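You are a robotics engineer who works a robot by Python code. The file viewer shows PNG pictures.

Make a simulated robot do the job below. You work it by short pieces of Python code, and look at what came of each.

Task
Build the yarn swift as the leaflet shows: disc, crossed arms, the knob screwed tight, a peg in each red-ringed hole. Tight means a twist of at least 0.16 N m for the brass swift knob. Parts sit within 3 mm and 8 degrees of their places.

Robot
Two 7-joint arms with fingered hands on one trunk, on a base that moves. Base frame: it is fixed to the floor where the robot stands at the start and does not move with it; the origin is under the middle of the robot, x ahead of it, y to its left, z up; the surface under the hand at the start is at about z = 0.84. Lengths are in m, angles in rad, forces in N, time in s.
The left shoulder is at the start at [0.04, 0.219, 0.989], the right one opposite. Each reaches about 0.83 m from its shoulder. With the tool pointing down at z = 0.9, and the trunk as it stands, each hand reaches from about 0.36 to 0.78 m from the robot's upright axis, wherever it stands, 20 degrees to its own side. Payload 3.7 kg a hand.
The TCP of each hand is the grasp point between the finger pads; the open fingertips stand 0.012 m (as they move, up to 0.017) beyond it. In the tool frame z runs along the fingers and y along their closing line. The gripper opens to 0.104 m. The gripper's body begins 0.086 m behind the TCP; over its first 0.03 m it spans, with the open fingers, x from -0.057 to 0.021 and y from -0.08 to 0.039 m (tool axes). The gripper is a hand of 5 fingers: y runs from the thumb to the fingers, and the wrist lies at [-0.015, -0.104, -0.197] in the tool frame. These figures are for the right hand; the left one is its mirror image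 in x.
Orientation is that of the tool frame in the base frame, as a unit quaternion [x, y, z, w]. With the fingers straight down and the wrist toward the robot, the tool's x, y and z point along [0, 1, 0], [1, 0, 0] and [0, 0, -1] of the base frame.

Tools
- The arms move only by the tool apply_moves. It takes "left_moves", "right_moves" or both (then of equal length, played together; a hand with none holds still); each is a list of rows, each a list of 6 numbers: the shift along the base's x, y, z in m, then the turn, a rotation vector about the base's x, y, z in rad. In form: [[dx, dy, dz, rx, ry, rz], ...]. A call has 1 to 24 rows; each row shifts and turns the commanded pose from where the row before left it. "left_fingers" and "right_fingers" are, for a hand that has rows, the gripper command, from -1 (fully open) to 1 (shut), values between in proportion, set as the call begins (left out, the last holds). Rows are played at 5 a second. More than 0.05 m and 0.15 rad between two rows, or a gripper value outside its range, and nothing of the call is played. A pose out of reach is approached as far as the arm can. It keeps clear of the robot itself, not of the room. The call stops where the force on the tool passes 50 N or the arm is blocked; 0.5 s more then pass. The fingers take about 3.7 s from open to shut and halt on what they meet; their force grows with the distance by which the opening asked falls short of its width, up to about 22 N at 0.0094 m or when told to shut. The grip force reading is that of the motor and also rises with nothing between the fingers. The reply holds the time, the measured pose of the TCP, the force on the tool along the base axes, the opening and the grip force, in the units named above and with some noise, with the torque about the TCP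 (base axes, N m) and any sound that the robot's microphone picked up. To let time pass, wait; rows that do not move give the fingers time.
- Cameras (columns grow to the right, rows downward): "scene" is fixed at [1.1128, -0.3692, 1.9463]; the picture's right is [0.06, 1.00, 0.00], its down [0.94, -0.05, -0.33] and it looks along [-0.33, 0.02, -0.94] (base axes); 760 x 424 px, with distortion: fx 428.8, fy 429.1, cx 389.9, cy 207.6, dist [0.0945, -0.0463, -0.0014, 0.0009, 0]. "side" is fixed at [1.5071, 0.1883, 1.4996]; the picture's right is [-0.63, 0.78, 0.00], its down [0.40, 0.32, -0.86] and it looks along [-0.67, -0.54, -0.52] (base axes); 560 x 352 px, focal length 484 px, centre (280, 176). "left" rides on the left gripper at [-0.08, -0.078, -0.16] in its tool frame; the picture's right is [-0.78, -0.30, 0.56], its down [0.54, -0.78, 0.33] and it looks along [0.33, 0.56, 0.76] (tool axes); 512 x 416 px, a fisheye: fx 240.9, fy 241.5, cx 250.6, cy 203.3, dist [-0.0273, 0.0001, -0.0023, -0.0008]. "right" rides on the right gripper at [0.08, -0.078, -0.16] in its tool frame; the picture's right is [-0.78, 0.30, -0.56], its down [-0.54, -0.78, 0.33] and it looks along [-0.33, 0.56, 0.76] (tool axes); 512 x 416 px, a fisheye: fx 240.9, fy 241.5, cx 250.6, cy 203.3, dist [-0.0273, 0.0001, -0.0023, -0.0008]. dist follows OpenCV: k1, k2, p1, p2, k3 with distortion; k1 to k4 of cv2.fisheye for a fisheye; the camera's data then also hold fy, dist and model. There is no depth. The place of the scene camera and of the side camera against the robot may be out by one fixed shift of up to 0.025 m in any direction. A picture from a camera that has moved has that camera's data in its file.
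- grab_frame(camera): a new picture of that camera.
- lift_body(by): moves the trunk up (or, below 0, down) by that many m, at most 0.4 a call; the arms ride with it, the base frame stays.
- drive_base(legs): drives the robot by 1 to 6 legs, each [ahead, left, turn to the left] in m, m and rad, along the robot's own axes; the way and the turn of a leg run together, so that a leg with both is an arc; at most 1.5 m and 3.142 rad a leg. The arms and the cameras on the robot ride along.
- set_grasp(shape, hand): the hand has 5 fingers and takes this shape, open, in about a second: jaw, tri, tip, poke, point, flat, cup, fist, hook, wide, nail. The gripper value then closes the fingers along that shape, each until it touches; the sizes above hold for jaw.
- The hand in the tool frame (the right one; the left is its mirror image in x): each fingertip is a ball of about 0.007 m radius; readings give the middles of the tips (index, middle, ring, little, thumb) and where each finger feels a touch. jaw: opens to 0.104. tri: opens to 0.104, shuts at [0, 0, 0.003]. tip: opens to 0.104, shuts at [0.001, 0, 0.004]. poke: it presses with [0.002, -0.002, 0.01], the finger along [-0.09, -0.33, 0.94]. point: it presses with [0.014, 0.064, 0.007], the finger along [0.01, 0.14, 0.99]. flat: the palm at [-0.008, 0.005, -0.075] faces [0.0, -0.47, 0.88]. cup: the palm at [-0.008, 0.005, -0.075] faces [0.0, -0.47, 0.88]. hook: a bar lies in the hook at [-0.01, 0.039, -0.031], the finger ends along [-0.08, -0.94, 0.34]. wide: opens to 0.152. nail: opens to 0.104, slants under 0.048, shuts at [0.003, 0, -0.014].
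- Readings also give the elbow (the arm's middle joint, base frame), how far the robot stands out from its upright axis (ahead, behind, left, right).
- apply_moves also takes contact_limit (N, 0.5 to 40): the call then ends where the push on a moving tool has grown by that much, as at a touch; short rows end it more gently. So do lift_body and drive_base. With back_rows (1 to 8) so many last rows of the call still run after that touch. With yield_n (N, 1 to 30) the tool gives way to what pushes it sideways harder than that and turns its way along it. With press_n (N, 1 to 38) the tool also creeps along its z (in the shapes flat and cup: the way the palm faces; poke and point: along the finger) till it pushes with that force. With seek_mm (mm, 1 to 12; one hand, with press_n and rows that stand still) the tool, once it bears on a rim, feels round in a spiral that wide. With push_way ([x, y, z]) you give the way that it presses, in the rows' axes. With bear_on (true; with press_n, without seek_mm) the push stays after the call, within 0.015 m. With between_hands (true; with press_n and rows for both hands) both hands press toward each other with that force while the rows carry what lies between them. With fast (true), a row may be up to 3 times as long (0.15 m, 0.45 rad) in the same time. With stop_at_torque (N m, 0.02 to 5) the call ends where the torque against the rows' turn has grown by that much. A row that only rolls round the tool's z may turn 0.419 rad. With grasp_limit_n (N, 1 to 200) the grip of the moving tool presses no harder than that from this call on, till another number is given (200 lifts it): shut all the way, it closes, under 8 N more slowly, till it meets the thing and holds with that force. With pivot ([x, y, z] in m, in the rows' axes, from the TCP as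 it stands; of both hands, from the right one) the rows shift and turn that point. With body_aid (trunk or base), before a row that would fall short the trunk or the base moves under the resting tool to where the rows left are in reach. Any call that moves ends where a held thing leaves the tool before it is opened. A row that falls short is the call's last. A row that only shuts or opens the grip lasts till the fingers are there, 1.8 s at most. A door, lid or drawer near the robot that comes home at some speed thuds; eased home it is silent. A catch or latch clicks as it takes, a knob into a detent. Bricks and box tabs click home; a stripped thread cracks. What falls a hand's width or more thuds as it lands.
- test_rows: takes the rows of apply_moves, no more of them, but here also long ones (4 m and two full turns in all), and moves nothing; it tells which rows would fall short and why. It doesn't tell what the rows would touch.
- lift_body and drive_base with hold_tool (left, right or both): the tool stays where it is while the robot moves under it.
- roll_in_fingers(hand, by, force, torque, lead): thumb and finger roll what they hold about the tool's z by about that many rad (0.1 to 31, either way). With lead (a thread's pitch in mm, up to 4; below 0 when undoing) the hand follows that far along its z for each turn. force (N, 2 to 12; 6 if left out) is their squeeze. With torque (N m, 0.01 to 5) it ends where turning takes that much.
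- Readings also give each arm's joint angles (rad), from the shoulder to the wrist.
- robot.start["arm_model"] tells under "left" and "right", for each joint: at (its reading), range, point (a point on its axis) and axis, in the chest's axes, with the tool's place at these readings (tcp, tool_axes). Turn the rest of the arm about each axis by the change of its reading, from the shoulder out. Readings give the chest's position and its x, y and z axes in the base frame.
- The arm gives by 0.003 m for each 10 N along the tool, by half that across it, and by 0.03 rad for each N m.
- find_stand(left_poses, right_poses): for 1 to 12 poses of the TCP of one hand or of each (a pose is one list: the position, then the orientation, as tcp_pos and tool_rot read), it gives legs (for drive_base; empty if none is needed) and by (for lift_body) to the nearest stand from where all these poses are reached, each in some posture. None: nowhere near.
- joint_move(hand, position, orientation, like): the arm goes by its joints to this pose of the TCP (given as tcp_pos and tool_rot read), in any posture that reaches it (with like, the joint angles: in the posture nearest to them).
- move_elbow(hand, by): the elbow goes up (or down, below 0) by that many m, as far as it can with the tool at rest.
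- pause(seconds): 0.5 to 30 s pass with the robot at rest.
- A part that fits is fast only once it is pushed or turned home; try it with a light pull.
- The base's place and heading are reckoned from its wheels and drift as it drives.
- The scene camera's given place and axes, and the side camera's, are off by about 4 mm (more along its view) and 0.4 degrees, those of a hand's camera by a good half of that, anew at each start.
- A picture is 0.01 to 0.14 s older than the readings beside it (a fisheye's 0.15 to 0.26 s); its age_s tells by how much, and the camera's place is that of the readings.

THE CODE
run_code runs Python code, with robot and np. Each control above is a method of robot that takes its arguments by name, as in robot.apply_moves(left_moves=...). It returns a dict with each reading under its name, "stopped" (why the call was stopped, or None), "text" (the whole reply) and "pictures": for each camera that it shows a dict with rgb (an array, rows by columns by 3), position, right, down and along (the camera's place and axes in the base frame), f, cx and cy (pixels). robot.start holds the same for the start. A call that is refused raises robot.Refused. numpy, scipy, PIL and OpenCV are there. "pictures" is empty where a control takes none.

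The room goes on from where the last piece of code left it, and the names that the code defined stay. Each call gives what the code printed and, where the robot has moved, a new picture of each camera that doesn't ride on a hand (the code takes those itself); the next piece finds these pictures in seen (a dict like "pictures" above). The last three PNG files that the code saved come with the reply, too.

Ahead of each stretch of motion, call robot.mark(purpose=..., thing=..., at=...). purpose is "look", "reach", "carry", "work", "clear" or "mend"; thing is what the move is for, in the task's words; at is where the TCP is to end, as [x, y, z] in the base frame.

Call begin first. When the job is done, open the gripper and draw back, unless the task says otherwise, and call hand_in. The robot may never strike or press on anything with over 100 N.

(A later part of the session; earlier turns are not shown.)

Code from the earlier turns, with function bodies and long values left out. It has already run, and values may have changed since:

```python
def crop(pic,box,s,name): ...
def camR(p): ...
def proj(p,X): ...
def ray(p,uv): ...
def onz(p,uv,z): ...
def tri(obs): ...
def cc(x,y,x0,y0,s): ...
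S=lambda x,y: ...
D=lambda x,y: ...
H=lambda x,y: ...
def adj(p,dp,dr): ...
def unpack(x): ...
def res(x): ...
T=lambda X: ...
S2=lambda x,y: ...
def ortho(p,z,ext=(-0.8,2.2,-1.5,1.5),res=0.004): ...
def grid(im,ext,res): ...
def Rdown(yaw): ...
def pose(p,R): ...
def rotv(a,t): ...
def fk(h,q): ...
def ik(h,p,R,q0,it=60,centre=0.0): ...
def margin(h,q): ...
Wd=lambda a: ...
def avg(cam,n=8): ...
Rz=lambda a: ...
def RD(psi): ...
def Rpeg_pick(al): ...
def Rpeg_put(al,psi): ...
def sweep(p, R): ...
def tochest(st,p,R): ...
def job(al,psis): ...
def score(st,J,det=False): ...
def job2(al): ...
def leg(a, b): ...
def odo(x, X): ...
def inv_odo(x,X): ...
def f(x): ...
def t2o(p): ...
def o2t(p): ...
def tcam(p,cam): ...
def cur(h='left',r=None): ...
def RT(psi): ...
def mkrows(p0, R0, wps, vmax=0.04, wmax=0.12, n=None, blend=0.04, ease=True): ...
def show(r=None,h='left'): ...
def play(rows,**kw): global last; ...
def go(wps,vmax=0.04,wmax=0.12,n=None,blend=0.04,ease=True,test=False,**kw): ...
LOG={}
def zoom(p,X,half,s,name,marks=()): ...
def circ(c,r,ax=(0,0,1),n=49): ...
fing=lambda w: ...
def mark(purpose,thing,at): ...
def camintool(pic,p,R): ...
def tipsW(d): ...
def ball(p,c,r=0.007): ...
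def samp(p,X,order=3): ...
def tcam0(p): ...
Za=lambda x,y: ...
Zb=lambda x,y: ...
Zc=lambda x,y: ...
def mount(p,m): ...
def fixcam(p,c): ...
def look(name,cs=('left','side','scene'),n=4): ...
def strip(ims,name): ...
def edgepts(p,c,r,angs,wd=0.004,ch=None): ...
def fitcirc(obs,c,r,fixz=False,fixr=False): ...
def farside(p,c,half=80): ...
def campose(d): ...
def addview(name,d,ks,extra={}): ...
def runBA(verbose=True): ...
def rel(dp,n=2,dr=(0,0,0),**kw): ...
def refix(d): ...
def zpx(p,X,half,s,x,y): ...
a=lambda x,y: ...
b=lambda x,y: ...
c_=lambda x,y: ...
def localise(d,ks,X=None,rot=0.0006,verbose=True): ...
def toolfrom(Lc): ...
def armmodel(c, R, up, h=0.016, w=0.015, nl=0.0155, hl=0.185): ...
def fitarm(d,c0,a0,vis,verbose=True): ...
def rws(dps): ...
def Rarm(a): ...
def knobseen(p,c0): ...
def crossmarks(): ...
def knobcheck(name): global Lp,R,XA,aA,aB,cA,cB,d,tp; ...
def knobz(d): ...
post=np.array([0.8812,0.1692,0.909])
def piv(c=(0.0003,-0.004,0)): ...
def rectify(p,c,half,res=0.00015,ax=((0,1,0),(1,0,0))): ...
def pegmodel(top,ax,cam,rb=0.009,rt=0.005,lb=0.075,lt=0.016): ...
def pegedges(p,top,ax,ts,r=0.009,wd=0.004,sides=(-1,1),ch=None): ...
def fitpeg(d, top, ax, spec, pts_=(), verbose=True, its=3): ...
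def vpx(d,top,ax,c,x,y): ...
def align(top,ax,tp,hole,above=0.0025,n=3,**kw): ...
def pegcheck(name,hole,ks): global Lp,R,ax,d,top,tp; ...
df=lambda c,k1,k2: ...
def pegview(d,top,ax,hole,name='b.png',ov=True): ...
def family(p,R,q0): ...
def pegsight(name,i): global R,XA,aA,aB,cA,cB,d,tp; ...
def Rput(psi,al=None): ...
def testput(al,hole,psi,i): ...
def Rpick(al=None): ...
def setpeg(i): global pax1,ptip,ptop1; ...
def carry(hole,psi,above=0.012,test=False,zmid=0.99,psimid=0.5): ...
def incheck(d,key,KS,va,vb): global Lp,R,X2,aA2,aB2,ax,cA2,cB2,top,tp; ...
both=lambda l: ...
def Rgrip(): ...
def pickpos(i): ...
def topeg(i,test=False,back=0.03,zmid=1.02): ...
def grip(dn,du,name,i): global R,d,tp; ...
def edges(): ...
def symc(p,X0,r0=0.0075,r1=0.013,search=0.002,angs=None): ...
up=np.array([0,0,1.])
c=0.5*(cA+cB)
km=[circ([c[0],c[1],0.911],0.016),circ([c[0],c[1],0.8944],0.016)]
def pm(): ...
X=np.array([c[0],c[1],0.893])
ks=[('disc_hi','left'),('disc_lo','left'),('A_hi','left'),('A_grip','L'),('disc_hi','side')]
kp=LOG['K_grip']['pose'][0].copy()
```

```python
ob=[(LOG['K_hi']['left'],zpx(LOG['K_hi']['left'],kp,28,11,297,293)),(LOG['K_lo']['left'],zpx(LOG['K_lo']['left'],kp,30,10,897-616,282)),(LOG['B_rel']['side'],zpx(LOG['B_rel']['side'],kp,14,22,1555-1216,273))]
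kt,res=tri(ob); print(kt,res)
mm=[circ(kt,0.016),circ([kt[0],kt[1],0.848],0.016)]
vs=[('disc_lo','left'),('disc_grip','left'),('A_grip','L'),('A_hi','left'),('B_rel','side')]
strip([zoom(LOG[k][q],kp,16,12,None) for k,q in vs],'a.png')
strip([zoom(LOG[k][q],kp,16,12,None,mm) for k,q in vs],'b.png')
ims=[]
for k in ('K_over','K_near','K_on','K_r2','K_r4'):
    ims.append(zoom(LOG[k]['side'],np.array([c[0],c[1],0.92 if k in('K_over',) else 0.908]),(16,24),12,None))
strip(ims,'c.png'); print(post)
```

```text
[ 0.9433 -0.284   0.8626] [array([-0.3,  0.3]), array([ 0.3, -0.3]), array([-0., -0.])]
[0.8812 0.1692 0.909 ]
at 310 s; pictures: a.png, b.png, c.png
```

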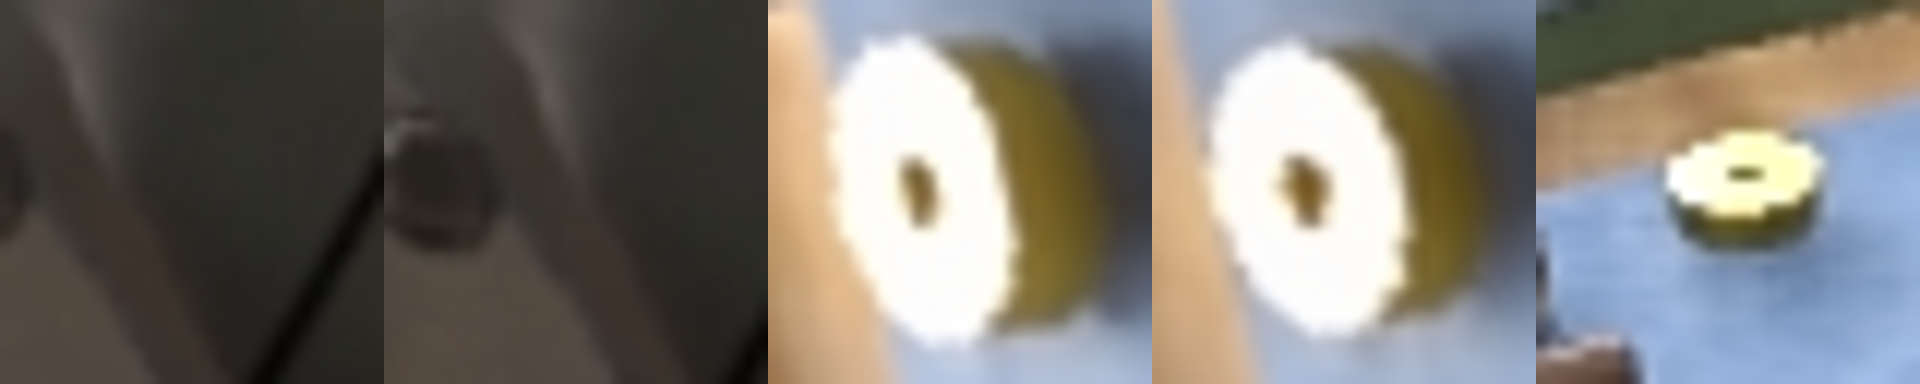

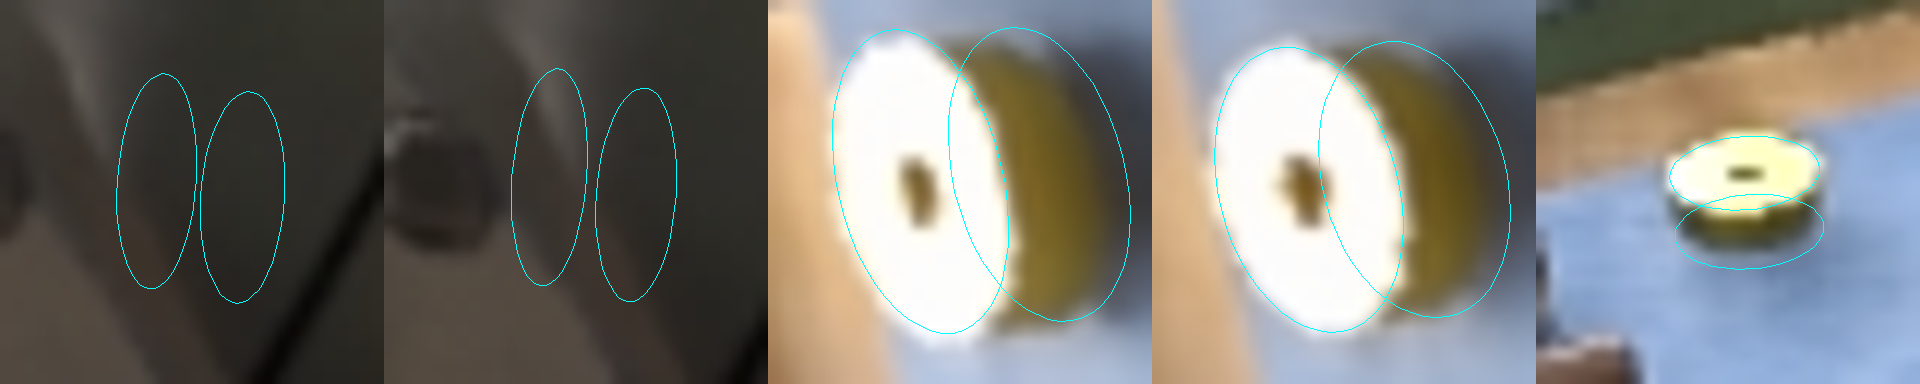

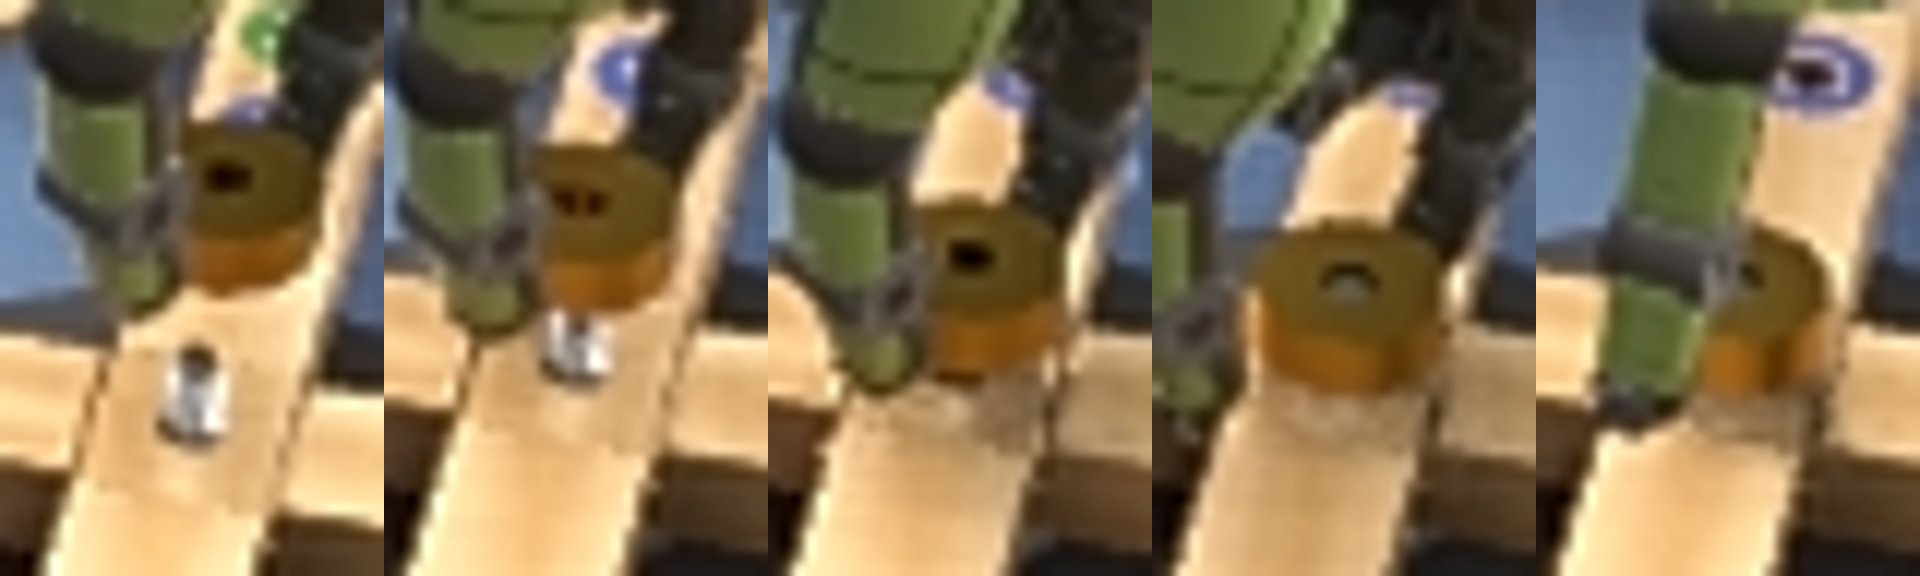

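Request:
hand_in()

```text
Handed in.
```

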